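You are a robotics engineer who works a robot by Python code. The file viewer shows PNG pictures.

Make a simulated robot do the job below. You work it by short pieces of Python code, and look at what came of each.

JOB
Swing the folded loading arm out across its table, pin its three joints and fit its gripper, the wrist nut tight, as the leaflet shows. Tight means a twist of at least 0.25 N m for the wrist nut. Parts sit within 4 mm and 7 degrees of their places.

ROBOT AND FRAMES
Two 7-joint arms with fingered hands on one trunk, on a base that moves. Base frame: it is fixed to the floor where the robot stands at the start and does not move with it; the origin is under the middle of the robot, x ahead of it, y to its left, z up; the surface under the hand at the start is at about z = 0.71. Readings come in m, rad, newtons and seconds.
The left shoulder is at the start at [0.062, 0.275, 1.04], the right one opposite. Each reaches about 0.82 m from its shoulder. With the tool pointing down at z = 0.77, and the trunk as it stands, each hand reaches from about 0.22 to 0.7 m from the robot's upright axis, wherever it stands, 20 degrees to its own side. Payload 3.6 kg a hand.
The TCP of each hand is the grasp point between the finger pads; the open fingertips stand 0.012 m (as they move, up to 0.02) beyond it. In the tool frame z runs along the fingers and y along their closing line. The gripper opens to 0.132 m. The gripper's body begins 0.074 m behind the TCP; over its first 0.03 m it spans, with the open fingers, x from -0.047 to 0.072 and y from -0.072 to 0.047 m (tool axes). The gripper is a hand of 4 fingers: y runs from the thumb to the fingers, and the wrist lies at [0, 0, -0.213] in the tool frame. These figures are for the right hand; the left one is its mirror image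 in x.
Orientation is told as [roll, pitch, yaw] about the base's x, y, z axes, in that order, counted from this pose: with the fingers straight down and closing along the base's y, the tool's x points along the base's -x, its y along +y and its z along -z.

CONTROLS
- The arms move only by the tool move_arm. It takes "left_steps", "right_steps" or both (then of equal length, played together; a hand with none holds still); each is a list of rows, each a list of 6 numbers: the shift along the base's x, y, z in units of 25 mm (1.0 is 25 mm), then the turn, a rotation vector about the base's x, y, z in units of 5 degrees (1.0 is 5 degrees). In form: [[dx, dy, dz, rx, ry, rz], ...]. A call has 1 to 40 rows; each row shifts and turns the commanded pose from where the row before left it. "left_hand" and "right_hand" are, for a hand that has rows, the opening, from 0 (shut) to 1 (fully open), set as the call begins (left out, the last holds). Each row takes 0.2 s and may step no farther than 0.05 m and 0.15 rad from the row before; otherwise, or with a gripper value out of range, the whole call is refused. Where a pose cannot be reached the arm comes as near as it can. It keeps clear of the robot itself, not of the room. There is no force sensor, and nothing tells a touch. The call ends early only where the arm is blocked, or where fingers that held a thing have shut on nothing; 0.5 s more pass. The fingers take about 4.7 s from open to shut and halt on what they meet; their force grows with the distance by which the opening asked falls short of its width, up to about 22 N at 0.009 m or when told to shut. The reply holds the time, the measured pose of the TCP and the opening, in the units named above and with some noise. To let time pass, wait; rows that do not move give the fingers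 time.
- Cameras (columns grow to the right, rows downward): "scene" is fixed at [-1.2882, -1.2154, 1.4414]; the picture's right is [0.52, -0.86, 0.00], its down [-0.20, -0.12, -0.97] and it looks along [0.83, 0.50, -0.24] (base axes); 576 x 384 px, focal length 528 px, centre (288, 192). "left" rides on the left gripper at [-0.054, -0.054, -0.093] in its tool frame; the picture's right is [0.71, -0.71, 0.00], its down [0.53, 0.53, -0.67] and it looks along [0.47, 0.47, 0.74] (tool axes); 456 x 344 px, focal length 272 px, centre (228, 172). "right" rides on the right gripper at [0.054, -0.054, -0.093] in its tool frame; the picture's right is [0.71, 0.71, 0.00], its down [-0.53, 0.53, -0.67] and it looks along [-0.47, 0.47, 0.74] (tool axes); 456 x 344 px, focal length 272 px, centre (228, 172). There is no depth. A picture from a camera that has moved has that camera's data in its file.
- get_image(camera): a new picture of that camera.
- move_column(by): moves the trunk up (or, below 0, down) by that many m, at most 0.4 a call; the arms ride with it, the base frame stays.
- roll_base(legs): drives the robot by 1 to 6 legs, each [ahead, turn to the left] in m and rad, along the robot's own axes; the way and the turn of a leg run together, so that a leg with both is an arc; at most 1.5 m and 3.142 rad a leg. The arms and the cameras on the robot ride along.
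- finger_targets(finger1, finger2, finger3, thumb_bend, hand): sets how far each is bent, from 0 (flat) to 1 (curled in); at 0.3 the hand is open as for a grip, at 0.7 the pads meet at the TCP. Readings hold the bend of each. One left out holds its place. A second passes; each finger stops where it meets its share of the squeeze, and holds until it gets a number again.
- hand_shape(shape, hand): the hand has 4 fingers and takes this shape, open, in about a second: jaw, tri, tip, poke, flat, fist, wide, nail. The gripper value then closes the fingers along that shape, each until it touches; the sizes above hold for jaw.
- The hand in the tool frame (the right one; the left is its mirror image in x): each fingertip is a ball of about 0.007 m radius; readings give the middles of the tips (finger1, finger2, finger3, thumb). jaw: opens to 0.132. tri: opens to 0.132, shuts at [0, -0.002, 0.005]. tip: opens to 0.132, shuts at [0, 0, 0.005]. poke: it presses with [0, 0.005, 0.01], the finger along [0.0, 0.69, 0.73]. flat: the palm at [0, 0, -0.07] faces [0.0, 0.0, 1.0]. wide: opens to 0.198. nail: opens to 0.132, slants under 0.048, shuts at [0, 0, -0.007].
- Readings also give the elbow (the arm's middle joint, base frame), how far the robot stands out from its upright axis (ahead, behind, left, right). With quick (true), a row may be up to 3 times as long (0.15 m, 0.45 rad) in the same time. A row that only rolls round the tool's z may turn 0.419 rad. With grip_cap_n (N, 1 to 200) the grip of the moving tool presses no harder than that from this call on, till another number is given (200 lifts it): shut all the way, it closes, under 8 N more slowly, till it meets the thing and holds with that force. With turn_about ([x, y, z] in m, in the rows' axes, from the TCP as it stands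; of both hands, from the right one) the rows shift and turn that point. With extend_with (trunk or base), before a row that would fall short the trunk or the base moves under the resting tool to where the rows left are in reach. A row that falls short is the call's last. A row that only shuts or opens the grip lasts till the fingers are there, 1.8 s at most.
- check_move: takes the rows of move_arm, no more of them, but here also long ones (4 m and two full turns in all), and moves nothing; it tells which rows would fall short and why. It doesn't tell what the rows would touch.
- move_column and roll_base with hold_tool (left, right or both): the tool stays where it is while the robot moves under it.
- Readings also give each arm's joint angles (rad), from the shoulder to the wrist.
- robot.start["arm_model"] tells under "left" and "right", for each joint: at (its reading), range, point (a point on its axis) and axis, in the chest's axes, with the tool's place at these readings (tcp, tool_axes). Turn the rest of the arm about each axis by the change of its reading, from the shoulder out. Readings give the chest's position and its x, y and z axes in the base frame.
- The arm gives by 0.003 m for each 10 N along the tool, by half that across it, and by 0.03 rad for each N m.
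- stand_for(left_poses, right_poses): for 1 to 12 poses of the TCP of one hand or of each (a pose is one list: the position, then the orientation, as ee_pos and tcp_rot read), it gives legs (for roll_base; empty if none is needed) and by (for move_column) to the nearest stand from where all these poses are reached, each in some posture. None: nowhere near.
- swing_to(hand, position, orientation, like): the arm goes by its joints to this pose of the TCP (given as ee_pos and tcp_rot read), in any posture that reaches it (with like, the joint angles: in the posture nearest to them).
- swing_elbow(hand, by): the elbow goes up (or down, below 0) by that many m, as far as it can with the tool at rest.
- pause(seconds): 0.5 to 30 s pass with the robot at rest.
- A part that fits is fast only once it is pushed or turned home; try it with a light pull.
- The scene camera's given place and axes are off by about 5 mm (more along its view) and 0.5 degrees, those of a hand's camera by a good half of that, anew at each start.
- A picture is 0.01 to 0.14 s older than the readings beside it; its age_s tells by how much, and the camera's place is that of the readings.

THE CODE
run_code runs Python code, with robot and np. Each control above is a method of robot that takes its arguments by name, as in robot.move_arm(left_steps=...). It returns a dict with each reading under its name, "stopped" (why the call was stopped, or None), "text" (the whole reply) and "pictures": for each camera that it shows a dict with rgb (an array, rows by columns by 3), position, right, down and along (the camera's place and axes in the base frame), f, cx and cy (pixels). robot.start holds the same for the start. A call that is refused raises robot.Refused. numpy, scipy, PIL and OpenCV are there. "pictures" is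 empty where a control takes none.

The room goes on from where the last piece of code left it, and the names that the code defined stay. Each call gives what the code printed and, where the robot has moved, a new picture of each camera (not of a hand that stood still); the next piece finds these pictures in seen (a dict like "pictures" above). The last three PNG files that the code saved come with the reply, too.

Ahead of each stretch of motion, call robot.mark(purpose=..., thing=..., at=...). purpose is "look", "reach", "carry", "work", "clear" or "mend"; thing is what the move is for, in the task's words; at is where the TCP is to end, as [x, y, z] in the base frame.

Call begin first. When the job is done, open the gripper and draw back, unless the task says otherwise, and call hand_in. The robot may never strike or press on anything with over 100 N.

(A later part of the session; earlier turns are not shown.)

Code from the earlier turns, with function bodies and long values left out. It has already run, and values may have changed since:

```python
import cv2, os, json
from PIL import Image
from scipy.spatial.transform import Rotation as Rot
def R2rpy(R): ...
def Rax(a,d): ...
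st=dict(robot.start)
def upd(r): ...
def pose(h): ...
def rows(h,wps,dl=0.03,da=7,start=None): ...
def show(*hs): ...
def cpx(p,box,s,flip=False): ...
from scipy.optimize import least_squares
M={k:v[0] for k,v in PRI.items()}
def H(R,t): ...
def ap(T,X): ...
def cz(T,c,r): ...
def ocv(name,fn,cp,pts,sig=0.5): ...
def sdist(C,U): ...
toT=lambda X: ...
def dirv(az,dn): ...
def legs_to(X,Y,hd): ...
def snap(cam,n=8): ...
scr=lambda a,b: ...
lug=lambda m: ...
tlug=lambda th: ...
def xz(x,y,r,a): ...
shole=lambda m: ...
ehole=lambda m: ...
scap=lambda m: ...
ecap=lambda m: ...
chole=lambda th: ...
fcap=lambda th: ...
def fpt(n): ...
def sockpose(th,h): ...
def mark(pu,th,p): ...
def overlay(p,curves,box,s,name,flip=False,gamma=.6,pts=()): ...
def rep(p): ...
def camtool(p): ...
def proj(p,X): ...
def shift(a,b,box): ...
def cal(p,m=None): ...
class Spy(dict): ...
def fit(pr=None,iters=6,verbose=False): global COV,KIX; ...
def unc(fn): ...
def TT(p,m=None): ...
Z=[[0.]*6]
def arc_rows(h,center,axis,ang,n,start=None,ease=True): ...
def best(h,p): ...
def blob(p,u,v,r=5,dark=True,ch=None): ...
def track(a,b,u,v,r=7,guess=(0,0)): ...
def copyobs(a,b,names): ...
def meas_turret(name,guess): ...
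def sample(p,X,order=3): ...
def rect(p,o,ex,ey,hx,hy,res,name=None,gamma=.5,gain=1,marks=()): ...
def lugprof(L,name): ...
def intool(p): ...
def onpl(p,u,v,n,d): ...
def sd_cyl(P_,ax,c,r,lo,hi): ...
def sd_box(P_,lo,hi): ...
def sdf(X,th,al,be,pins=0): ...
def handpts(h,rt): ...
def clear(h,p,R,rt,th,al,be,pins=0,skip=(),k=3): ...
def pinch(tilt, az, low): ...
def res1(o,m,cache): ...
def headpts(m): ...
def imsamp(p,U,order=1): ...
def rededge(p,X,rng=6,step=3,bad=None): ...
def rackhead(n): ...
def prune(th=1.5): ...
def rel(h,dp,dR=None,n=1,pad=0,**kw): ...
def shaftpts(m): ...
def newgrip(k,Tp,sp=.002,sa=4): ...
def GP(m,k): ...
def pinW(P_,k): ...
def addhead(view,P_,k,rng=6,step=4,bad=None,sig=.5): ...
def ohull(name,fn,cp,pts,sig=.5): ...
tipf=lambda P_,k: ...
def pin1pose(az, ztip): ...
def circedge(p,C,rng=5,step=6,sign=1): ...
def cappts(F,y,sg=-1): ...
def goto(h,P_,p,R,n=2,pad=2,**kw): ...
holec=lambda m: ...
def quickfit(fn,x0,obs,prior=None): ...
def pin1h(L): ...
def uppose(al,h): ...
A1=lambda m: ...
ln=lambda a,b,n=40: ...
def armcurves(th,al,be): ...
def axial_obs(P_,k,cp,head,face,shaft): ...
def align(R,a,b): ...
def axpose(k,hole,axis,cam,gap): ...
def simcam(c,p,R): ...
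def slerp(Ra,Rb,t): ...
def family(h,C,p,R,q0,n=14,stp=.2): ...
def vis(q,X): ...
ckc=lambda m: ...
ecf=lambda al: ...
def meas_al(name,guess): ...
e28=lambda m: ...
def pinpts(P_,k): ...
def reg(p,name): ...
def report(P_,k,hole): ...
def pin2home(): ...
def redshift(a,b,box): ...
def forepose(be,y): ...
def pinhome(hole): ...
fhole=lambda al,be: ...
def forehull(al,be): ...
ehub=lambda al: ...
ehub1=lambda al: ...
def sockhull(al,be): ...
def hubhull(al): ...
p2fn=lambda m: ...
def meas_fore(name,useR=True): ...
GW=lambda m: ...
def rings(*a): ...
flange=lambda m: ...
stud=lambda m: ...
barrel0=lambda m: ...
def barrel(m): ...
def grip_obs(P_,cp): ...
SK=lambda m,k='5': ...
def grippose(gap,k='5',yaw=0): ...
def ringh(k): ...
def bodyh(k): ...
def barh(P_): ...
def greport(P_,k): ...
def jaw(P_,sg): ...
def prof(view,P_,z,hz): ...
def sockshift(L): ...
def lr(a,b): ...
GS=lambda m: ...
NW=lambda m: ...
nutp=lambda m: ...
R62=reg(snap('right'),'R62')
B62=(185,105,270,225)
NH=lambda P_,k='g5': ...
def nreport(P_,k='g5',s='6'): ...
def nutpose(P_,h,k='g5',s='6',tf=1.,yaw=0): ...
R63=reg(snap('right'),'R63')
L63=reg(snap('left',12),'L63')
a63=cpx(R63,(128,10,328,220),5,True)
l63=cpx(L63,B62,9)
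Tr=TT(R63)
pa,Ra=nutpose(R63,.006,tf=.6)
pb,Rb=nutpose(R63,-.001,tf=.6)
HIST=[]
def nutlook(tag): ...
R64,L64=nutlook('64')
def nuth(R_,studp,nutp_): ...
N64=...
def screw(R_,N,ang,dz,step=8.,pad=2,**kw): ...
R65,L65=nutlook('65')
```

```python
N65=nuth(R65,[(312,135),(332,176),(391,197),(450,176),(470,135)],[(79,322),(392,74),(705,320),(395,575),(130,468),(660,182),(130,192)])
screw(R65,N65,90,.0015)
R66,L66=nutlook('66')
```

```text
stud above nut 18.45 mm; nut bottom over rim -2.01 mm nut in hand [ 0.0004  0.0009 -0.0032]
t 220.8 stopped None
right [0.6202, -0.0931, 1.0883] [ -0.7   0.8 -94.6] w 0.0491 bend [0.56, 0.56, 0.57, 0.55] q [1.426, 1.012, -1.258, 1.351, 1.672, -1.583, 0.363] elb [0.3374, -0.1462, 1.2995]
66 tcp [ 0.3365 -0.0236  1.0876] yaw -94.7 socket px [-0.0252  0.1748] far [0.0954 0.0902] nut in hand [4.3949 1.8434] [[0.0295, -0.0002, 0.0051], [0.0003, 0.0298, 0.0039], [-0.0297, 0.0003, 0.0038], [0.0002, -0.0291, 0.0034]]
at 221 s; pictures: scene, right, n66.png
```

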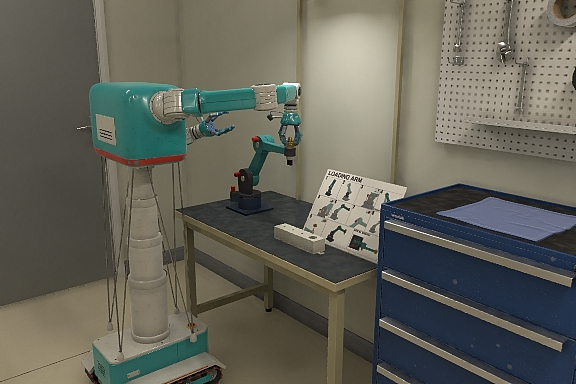

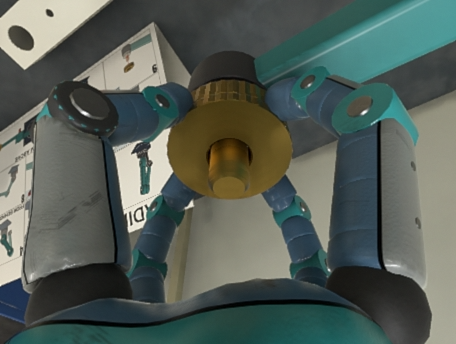

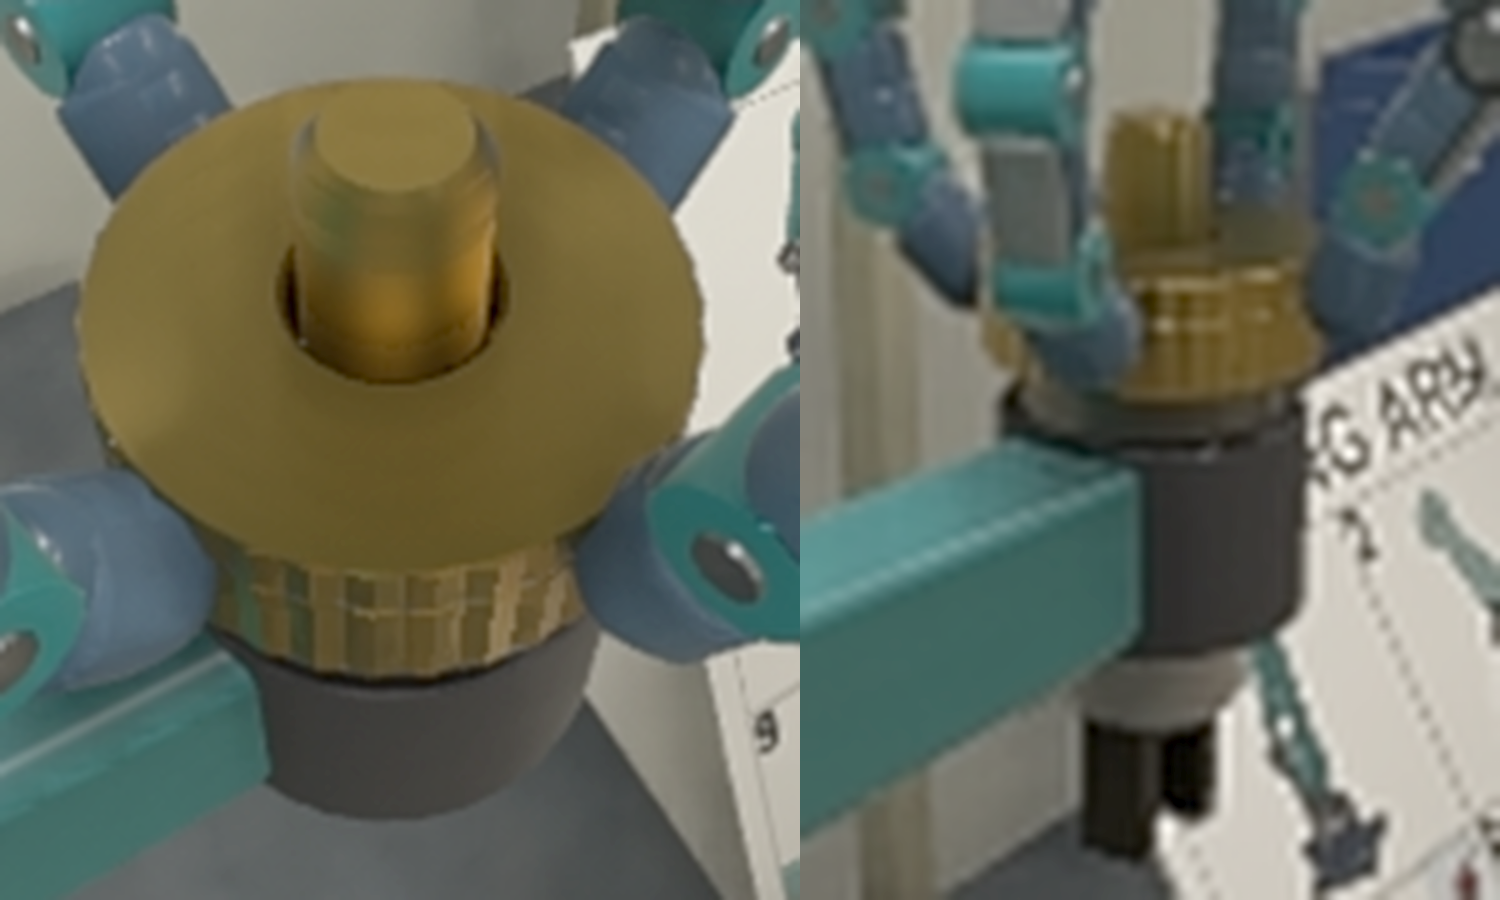

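```python
N66=nuth(R66,[(315,132),(335,172),(395,192),(455,172),(475,132)],[(79,322),(392,77),(705,320),(395,574),(130,468),(660,184),(130,190)])
screw(R66,N66,143,.001)
R67,L67=nutlook('67')
```

```text
stud above nut 18.82 mm; nut bottom over rim -2.38 mm nut in hand [ 0.0004  0.0008 -0.0032]
t 225.3 stopped None
right [0.6189, -0.0925, 1.0864] [ -1.1  -0.2 122.6] w 0.0491 bend [0.56, 0.56, 0.57, 0.55] q [1.47, 1.04, -1.34, 1.384, 1.712, -1.513, 2.864] elb [0.3313, -0.1499, 1.3088]
67 tcp [ 0.3357 -0.0251  1.0857] yaw 122.6 socket px [0.3215 0.5987] far [0.0357 0.0723] nut in hand [-1.3541 -2.982 ] [[0.0295, -0.0002, 0.0051], [0.0003, 0.0298, 0.0039], [-0.0297, 0.0003, 0.0038], [0.0002, -0.0291, 0.0034]]
at 225 s; pictures: scene, right, n67.png
```

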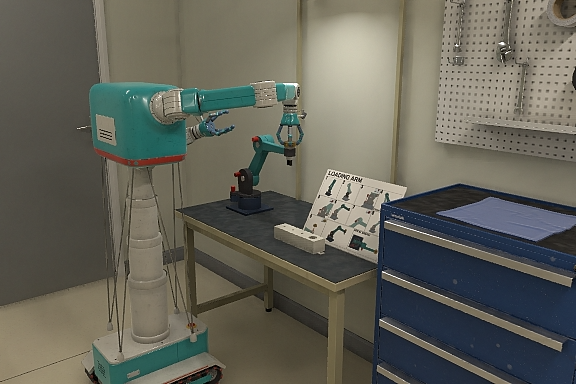

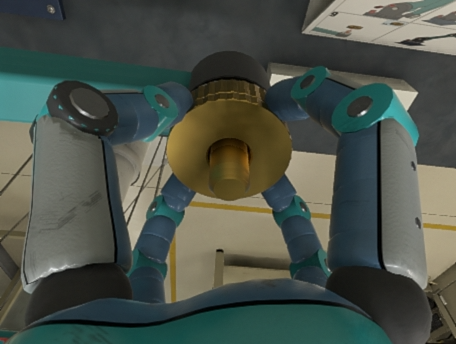

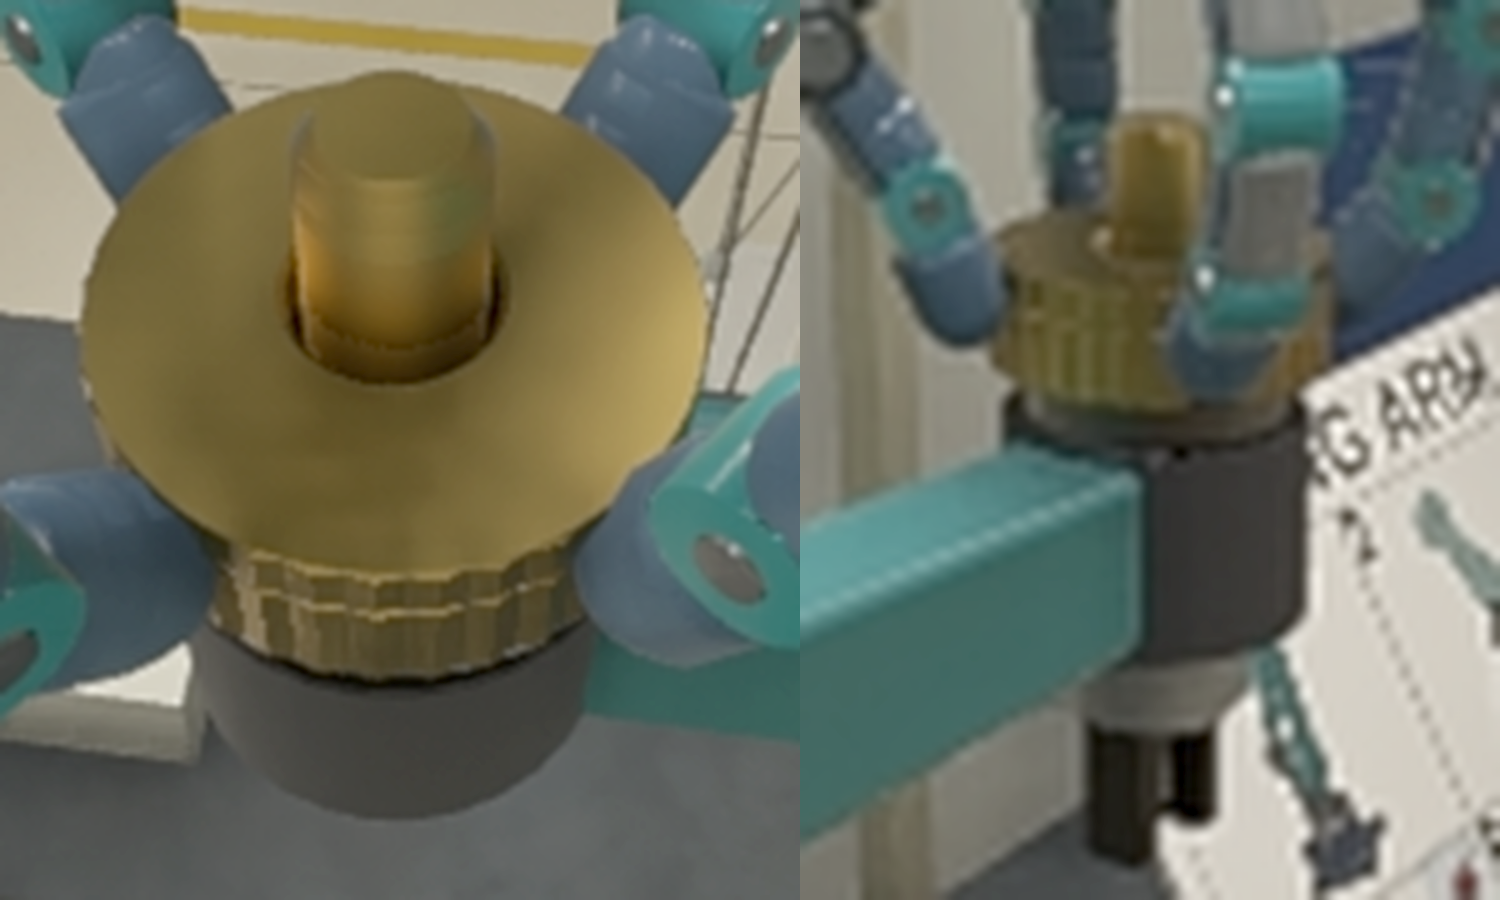

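```python
import inspect
try:
    print(nuth(R67,[(314,122),(334,162),(395,181),(456,162),(476,122)],[(80,322),(706,320),(395,575),(130,468),(660,184),(130,190)]))
except Exception as e: print(e)
show('right')
print({k:v for k,v in st.items() if k not in('pictures','text','arm_model')})
R68,L68=nutlook('68')
```

```text
stud above nut 20.09 mm; nut bottom over rim -3.64 mm nut in hand [ 0.0004  0.0008 -0.0032]
[[-0.7055 -0.7085  0.0131  0.0004]
 [-0.7087  0.7055 -0.0101  0.0008]
 [-0.0021 -0.0164 -0.9999 -0.0032]
 [ 0.      0.      0.      1.    ]]
t 225.3 stopped None
right [0.6189, -0.0925, 1.0864] [ -1.1  -0.2 122.6] w 0.0491 bend [0.56, 0.56, 0.57, 0.55] q [1.47, 1.04, -1.34, 1.384, 1.712, -1.513, 2.864] elb [0.3313, -0.1499, 1.3088]
{'stopped': None, 'time': 225.3, 'left_ee_pos': [0.5422, 0.1834, 1.1696], 'left_tcp_rot': [-2.091, -0.718, 0.63], 'left_gripper_width': 0.0813, 'left_shape': 'jaw', 'left_bend': [0.46, 0.46, 0.45, 0.45], 'left_fingertips': [[-0.0467, -0.0002, 0.0037], [0.0005, 0.0468, 0.0055], [0.0483, 0.0001, 0.005], [-0.0008, -0.0477, 0.0052]], 'left_joint angles': [0.597, 0.393, -1.096, 2.121, -1.023, -0.511, -2.356], 'left_elbow': [0.5478, 0.6498, 1.0201], 'right_ee_pos': [0.6189, -0.0925, 1.0864], 'right_tcp_rot': [-0.02, -0.004, 2.14], 'right_gripper_width': 0.0491, 'right_shape': 'jaw', 'right_bend': [0.56, 0.56, 0.57, 0.55], 'right_fingertips': [[0.0295, -0.0002, 0.0051], [0.0003, 0.0298, 0.0039], [-0.0297, 0.0003, 0.0038], [0.0002, -0.0291, 0.0034]], 'right_joint angles': [1.47, 1.04, -1.34, 1.384, 1.712, -1.513, 2.864], 'right_elbow': [0.3313, -0.1499, 1.3088], 'trunk travel left (down, up)': [-0.532, 0.143], 'robot x, y, heading': [0.2156, 0.3867, -0.355], 'stands out': [0.647, 0.255, 0.424, 0.534], 'chest position': [0.2203, 0.3834, 1.2537],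 'chest axes': [[0.9391, -0.3436, -0.0071], [0.3436, 0.9391, 0.0], [0.0067, -0.0024, 1.0]], "left joints allow a turn about the tool's z of": [1.571, -4.014], "right joints allow a turn about the tool's z of": [0.175, -5.76]}
68 tcp [ 0.3357 -0.0251  1.0857] yaw 122.6 socket px [0.3239 0.6041] far [0.0385 0.0767] nut in hand [-1.3975 -2.9972] [[0.0295, -0.0002, 0.0051], [0.0003, 0.0298, 0.0039], [-0.0297, 0.0003, 0.0038], [0.0002, -0.0291, 0.0034]]
at 225 s; pictures: n68.png
```

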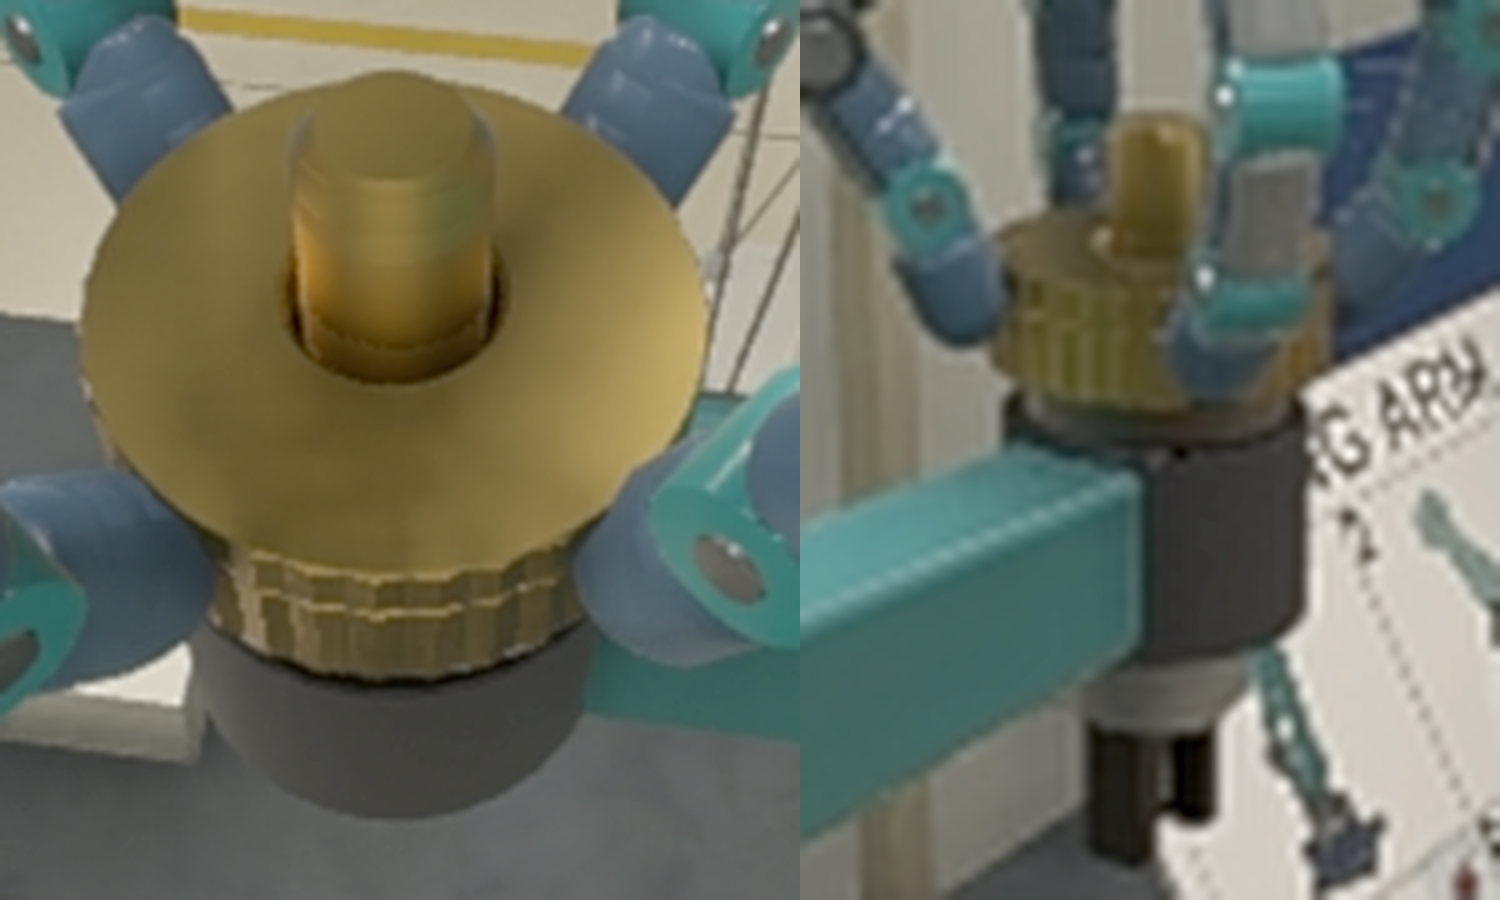

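```python
p,R=pose('right')
mark('work','wrist nut',p)
r=upd(robot.move_arm(right_steps=Z,right_hand=0.53));show('right')
R69,L69=nutlook('69')
```

```text
t 226.5 stopped None
right [0.6202, -0.0938, 1.0857] [ -1.1   0.1 122.6] w 0.0694 bend [0.49, 0.49, 0.49, 0.48] q [1.471, 1.037, -1.342, 1.381, 1.71, -1.513, 2.862] elb [0.3325, -0.1502, 1.3093]
69 tcp [ 0.3368 -0.0246  1.0857] yaw 122.5 socket px [0.3366 0.6992] far [-0.0345  0.1031] nut in hand [-1.6134 -4.6078] [[0.0414, 0.0008, 0.0052], [-0.0002, 0.0413, 0.0051], [-0.0417, 0.0001, 0.005], [-0.0002, -0.0409, 0.0046]]
at 227 s; pictures: scene, right, n69.png
```

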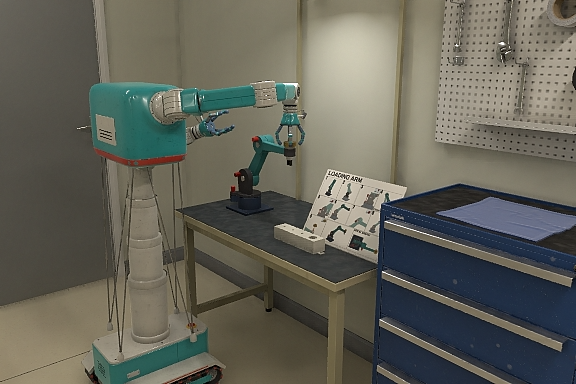

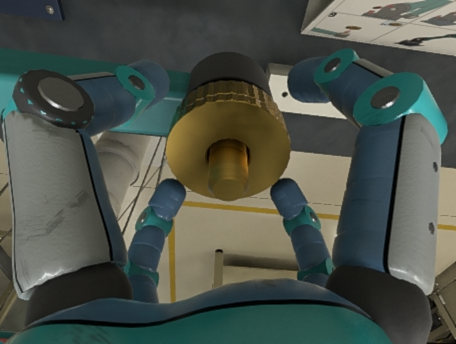

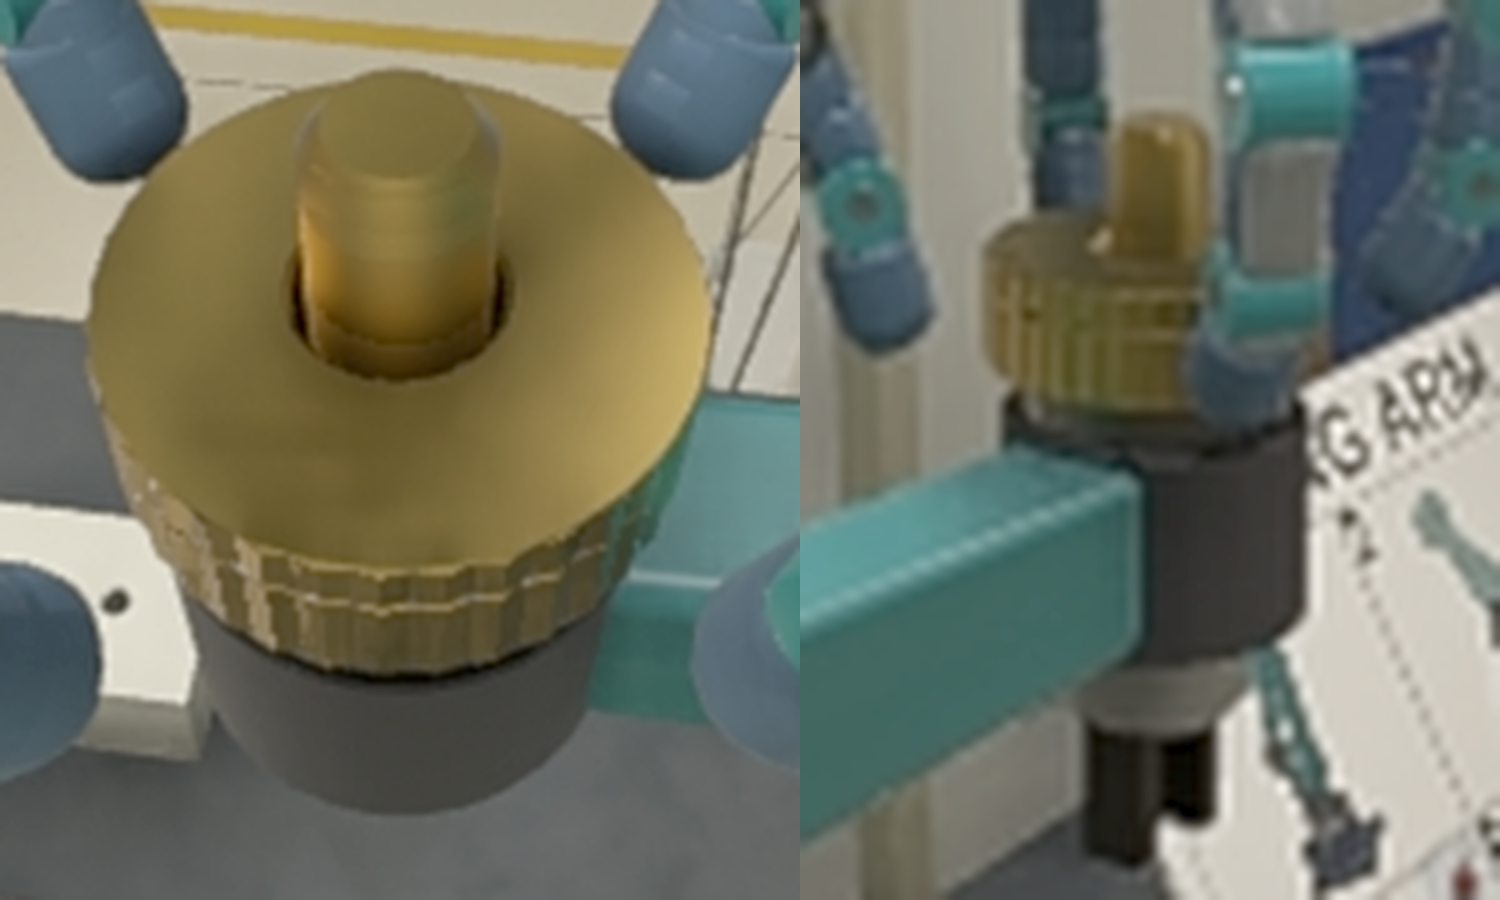

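```python
N69=nuth(R69,[(319,120),(339,160),(400,179),(461,160),(481,120)],[(88,318),(713,316),(400,569),(136,463),(666,181),(136,187)])
p0,R0=best('right',R69);c69=p0+R0@N69[:3,3];print('nut top',c69,toT(c69),'tool z',R0[:,2],'sock',SK(M,'6')[:3,2])
def rollback(q_to=-2.78,R=None,n=None):
    p,Rr=pose('right');R=Rr if R is None else R
    a=q_to-st['right_joint angles'][6];n=n or int(np.ceil(abs(a)/0.405))
    rv=np.degrees(R[:,2]*a)/n/5
    return [[0.,0.,0.]+[float(x) for x in rv]]*n
rs=rollback(R=R0);print(len(rs),rs[0]);print(robot.check_move(right_steps=rs)['text'])
mark('work','wrist nut',p0)
try:
    r=upd(robot.move_arm(right_steps=rs));show('right')
    R70,L70=nutlook('70')
except robot.Refused as e: print('refused',e)
```

```text
stud above nut 19.77 mm; nut bottom over rim -3.33 mm nut in hand [-0.0002  0.0007 -0.0034]
nut top [ 0.6182 -0.0934  1.089 ] [ 0.3372 -0.0252  1.089 ] tool z [ 0.0144  0.0117 -0.9998] sock [-0.0028 -0.008   1.    ]
14 [0.0, 0.0, 0.0, -0.0664575939725942, -0.05417858282598191, 4.61724375892465]
every row is in reach
right fingertips at the last pose, as now bent (base frame): [[0.617, -0.133, 1.081], [0.58, -0.089, 1.081], [0.623, -0.051, 1.082], [0.661, -0.095, 1.082]]
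t 229.8 stopped None
right [0.6206, -0.0934, 1.0861] [-0.8 -0.6 85.8] w 0.0698 bend [0.49, 0.49, 0.49, 0.48] q [1.386, 1.014, -1.194, 1.377, 1.625, -1.59, -2.768] elb [0.3344, -0.1518, 1.2908]
70 tcp [ 0.3359 -0.0242  1.086 ] yaw 85.7 socket px [0.2418 0.8063] far [-0.0703  0.1737] nut in hand [0.5016 0.8022] [[0.0414, 0.0008, 0.0052], [-0.0002, 0.0413, 0.0051], [-0.0417, 0.0001, 0.005], [-0.0002, -0.0409, 0.0046]]
at 230 s; pictures: scene, right, n70.png
```

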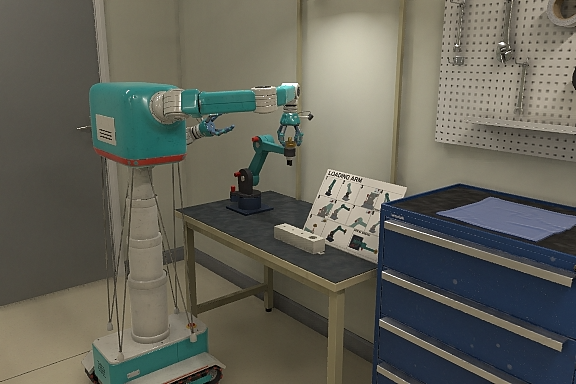

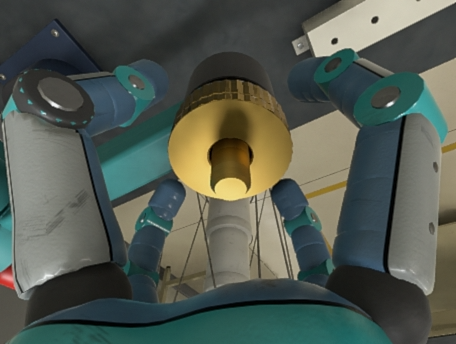

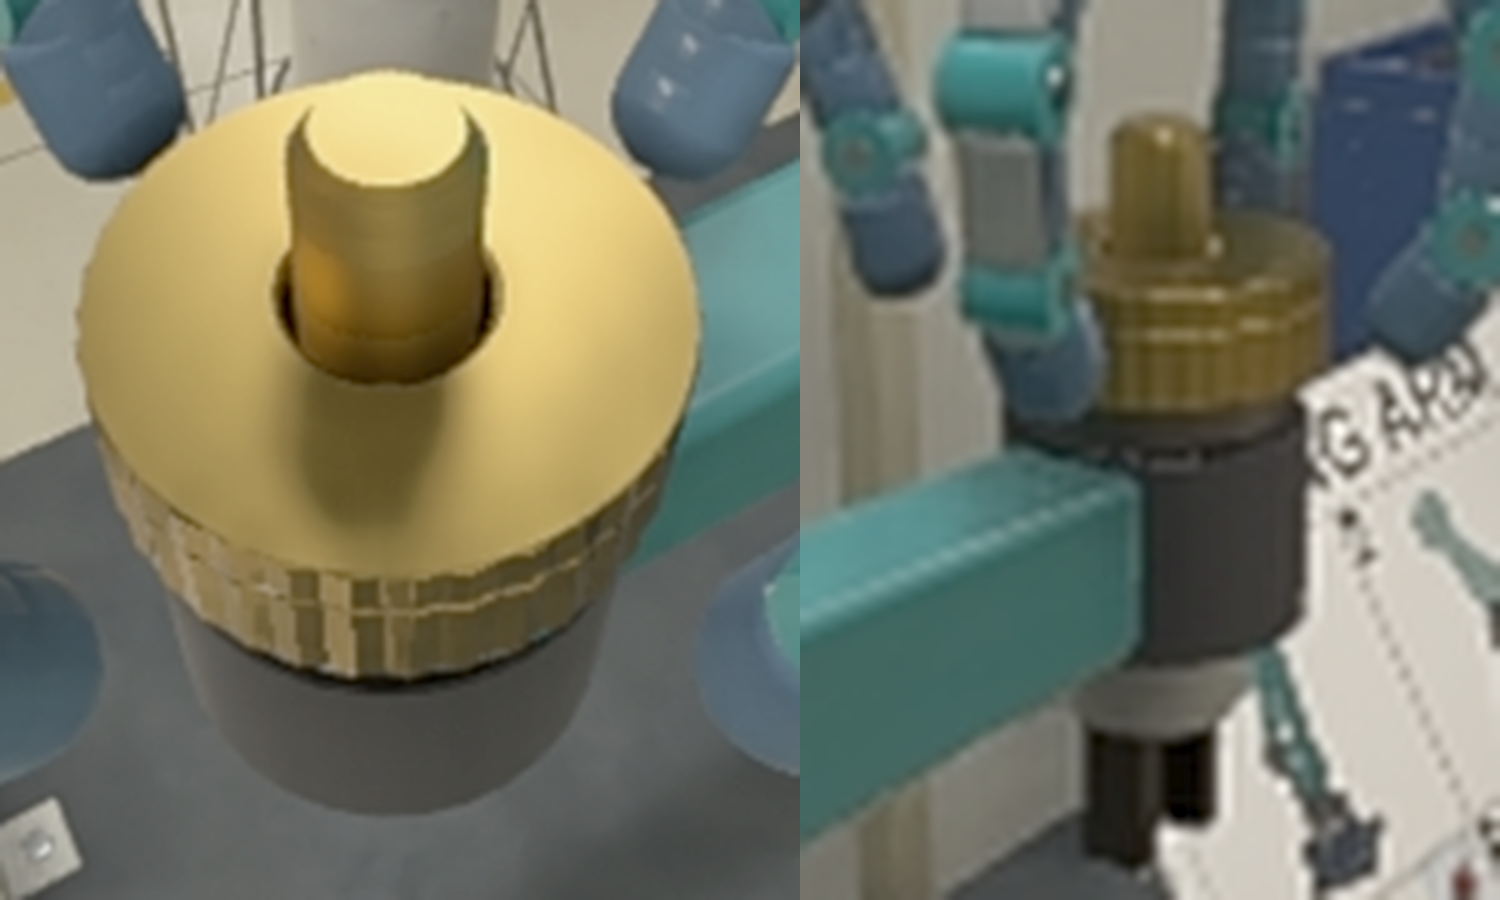

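```python
p0,R0=best('right',R70)
mark('work','wrist nut',p0-[0,0,.002])
r=upd(robot.move_arm(right_steps=Z,right_hand=0.0,grip_cap_n=14));show('right')
R71,L71=nutlook('71')
```

```text
t 231.5 stopped None
right [0.6188, -0.0924, 1.087] [-0.9 -0.7 85.4] w 0.0479 bend [0.56, 0.56, 0.56, 0.55] q [1.384, 1.016, -1.194, 1.381, 1.625, -1.59, -2.766] elb [0.3318, -0.1515, 1.2923]
71 tcp [ 0.3362 -0.0249  1.086 ] yaw 85.4 socket px [0.2758 0.8412] far [-0.0691  0.1183] nut in hand [-0.9617  0.9278] [[0.0293, 0.0, 0.005], [-0.0003, 0.03, 0.0046], [-0.0294, 0.0, 0.0056], [-0.0002, -0.0302, 0.0047]]
at 232 s; pictures: scene, right, n71.png
```

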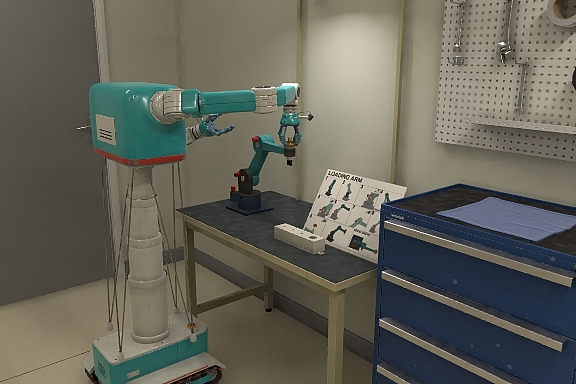

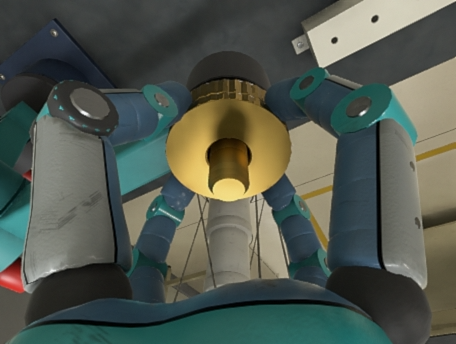

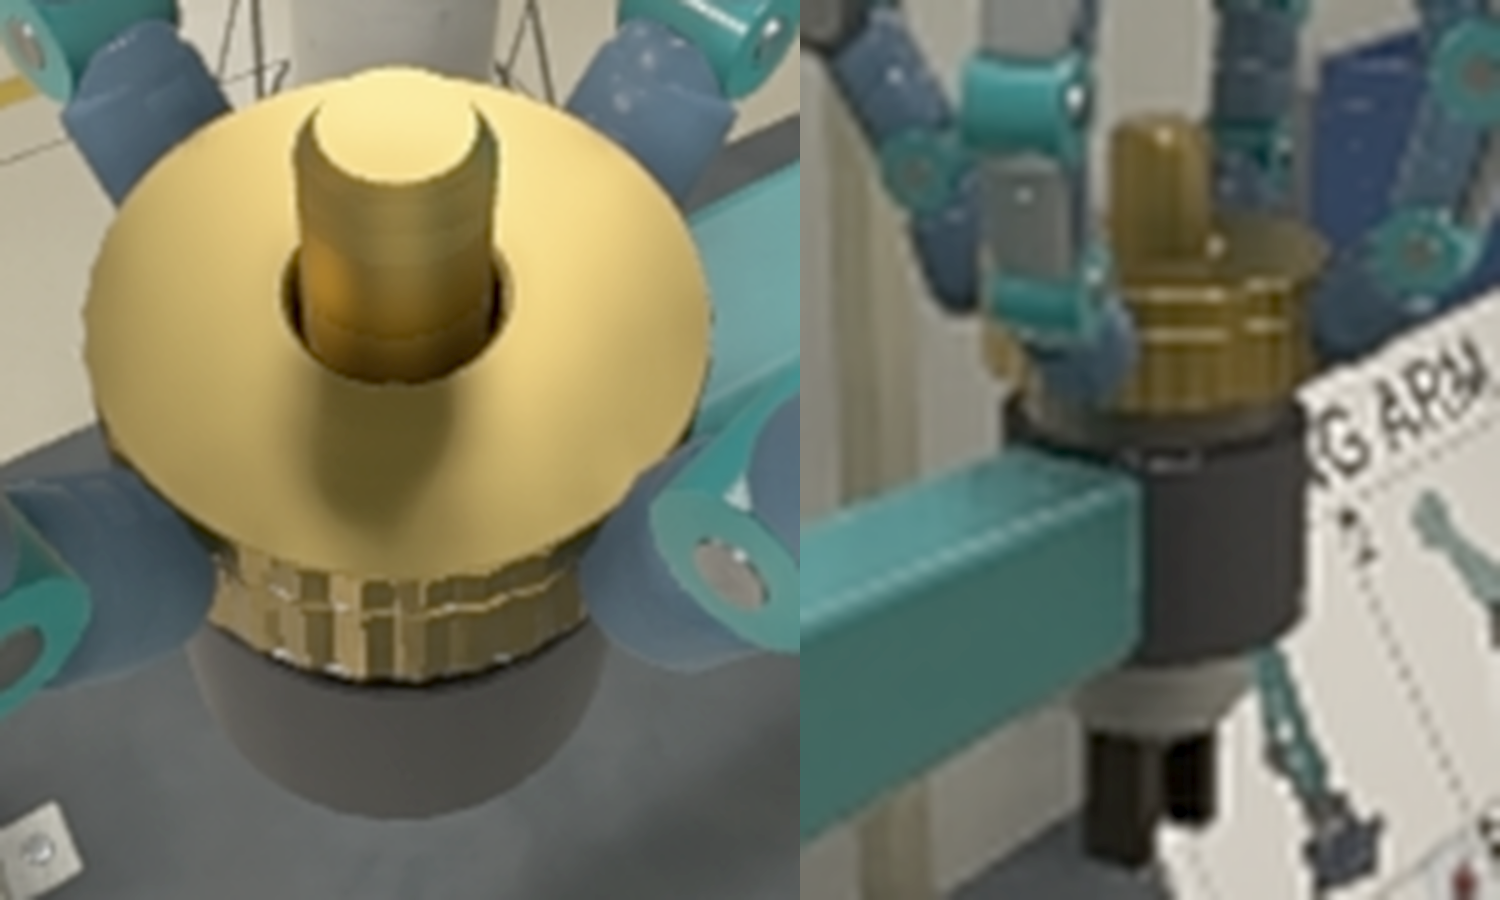

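```python
N71=nuth(R71,[(315,120),(335,161),(396,181),(457,161),(477,120)],[(84,322),(712,320),(398,575),(134,468),(664,181),(134,186)])
r=screw(R71,N71,180,0.0009)
R72,L72=nutlook('72')
```

```text
stud above nut 19.95 mm; nut bottom over rim -3.50 mm nut in hand [ 0.0003  0.0004 -0.0037]
t 237.7 stopped None
right [0.6192, -0.0925, 1.0848] [ -0.6   0.4 -94.3] w 0.0482 bend [0.56, 0.56, 0.56, 0.55] q [1.422, 1.012, -1.26, 1.361, 1.665, -1.578, 0.365] elb [0.3386, -0.1497, 1.2982]
72 tcp [ 0.3365 -0.0245  1.0838] yaw -94.3 socket px [0.3871 1.2339] far [ 0.0708 -0.0144] nut in hand [3.9051 1.2664] [[0.0293, 0.0, 0.005], [-0.0003, 0.03, 0.0046], [-0.0294, 0.0, 0.0056], [-0.0002, -0.0302, 0.0047]]
at 238 s; pictures: scene, right, n72.png
```

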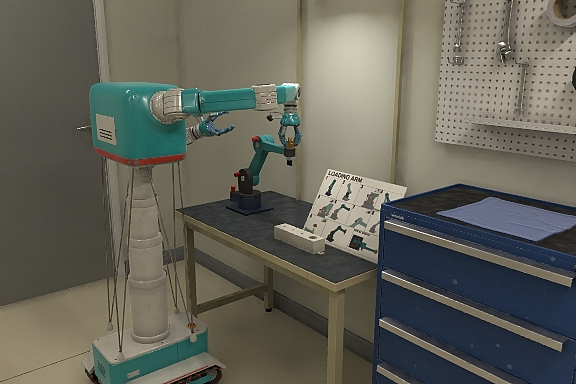

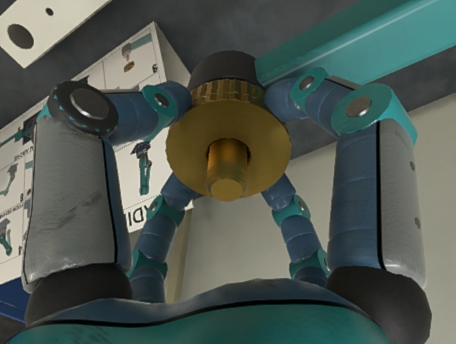

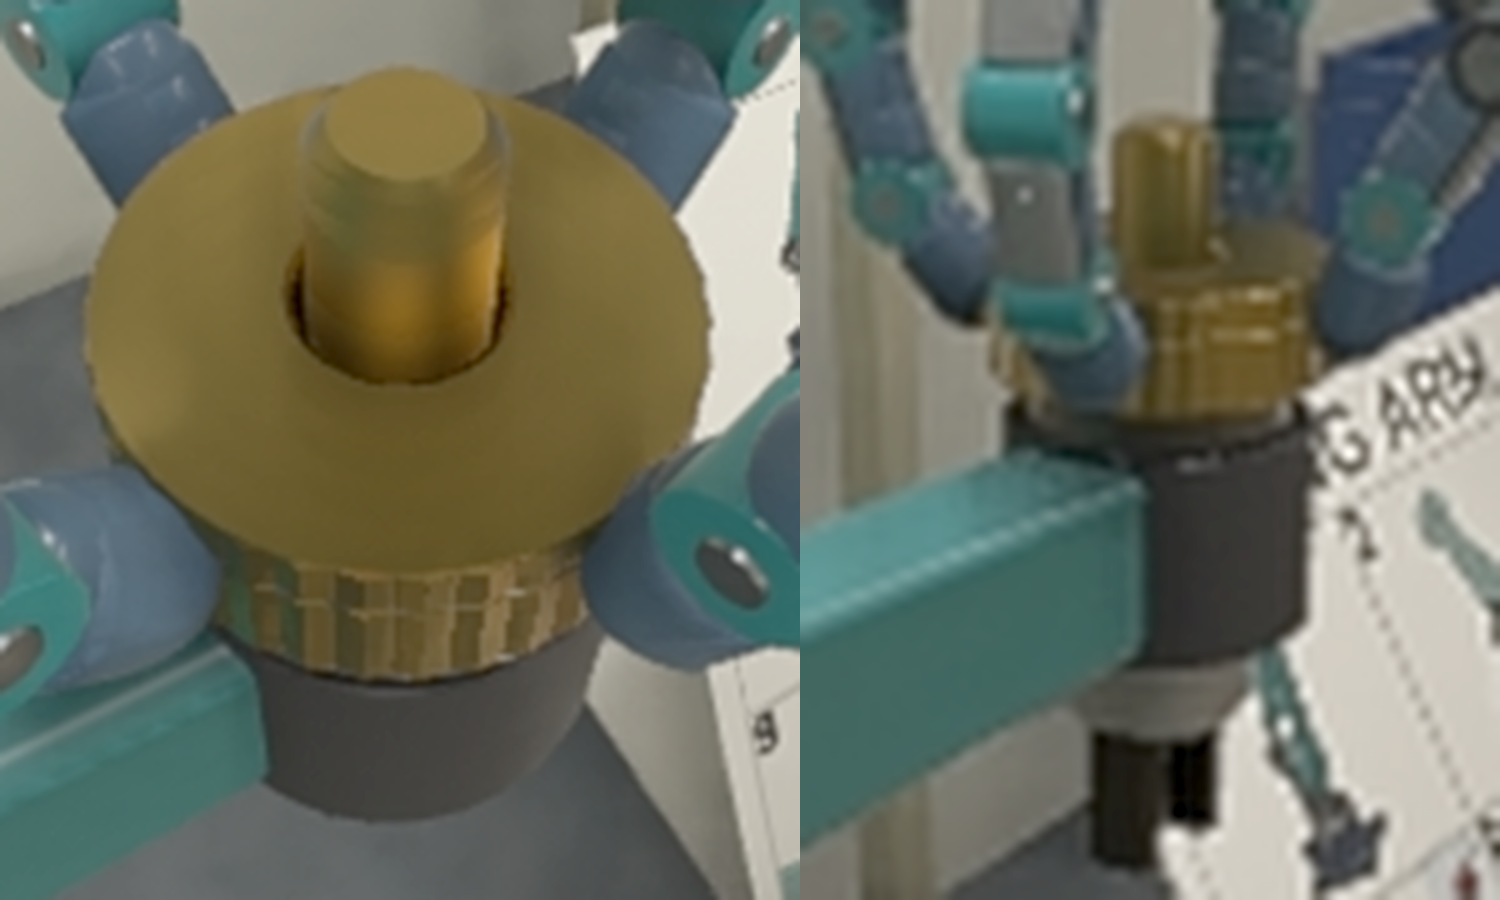

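```python
N72=nuth(R72,[(326,122),(345,160),(406,178),(467,160),(487,122),(406,68)],[(86,322),(711,320),(398,573),(134,466),(664,184),(134,190)])
print([h[0] for h in HIST])
ims=[]
for tag,R_,L_ in HIST:
    if tag in('68',):continue
    b=cv2.resize(L_['rgb'][138:200,205:249],None,fx=8,fy=8,interpolation=cv2.INTER_LANCZOS4)
    b=(255*(b/255.)**.65).astype(np.uint8).copy();cv2.putText(b,tag,(5,25),0,.9,(255,0,0),2);ims.append(b)
while len(ims)%4: ims.append(np.zeros_like(ims[0]))
Image.fromarray(np.vstack([np.hstack(ims[i:i+4]) for i in range(0,len(ims),4)])).save('lh.png')
ims=[]
for tag,R_,L_ in HIST:
    if tag in('68',):continue
    b=cv2.resize(R_['rgb'][70:110,183:273],None,fx=8,fy=8,interpolation=cv2.INTER_LANCZOS4)[::-1,::-1]
    b=(255*(b/255.)**.65).astype(np.uint8).copy();cv2.putText(b,tag,(5,25),0,.9,(255,0,0),2);ims.append(b)
while len(ims)%2: ims.append(np.zeros_like(ims[0]))
Image.fromarray(np.vstack([np.hstack(ims[i:i+2]) for i in range(0,len(ims),2)])).save('rh.png')
for tag,R_,L_ in HIST: print(tag,toT(best('right',R_)[0]),toT(TT(R_)[:3,3]))
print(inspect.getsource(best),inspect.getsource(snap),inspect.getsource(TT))
```

```text
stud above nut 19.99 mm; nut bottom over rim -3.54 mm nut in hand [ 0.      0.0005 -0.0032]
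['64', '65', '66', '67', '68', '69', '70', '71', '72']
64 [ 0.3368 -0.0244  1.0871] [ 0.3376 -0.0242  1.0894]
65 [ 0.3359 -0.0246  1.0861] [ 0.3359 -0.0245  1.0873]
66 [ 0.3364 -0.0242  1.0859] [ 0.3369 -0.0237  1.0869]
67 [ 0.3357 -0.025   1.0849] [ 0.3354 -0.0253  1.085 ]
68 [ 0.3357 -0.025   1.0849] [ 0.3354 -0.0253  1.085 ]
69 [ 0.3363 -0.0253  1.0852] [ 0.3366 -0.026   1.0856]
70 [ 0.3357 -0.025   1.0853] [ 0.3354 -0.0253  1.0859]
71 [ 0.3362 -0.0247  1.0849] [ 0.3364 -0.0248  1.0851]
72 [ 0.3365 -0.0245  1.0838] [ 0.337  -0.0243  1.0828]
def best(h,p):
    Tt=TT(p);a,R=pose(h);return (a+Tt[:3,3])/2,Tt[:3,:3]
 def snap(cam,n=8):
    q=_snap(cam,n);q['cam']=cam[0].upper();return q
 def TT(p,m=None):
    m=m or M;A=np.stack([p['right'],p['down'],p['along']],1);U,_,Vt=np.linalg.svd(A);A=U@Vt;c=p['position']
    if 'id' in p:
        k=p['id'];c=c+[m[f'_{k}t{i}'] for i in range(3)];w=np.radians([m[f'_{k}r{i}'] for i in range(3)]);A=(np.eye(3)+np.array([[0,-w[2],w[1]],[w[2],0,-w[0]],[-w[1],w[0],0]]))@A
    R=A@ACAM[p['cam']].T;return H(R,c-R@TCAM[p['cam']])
at 238 s; pictures: lh.png, rh.png
```

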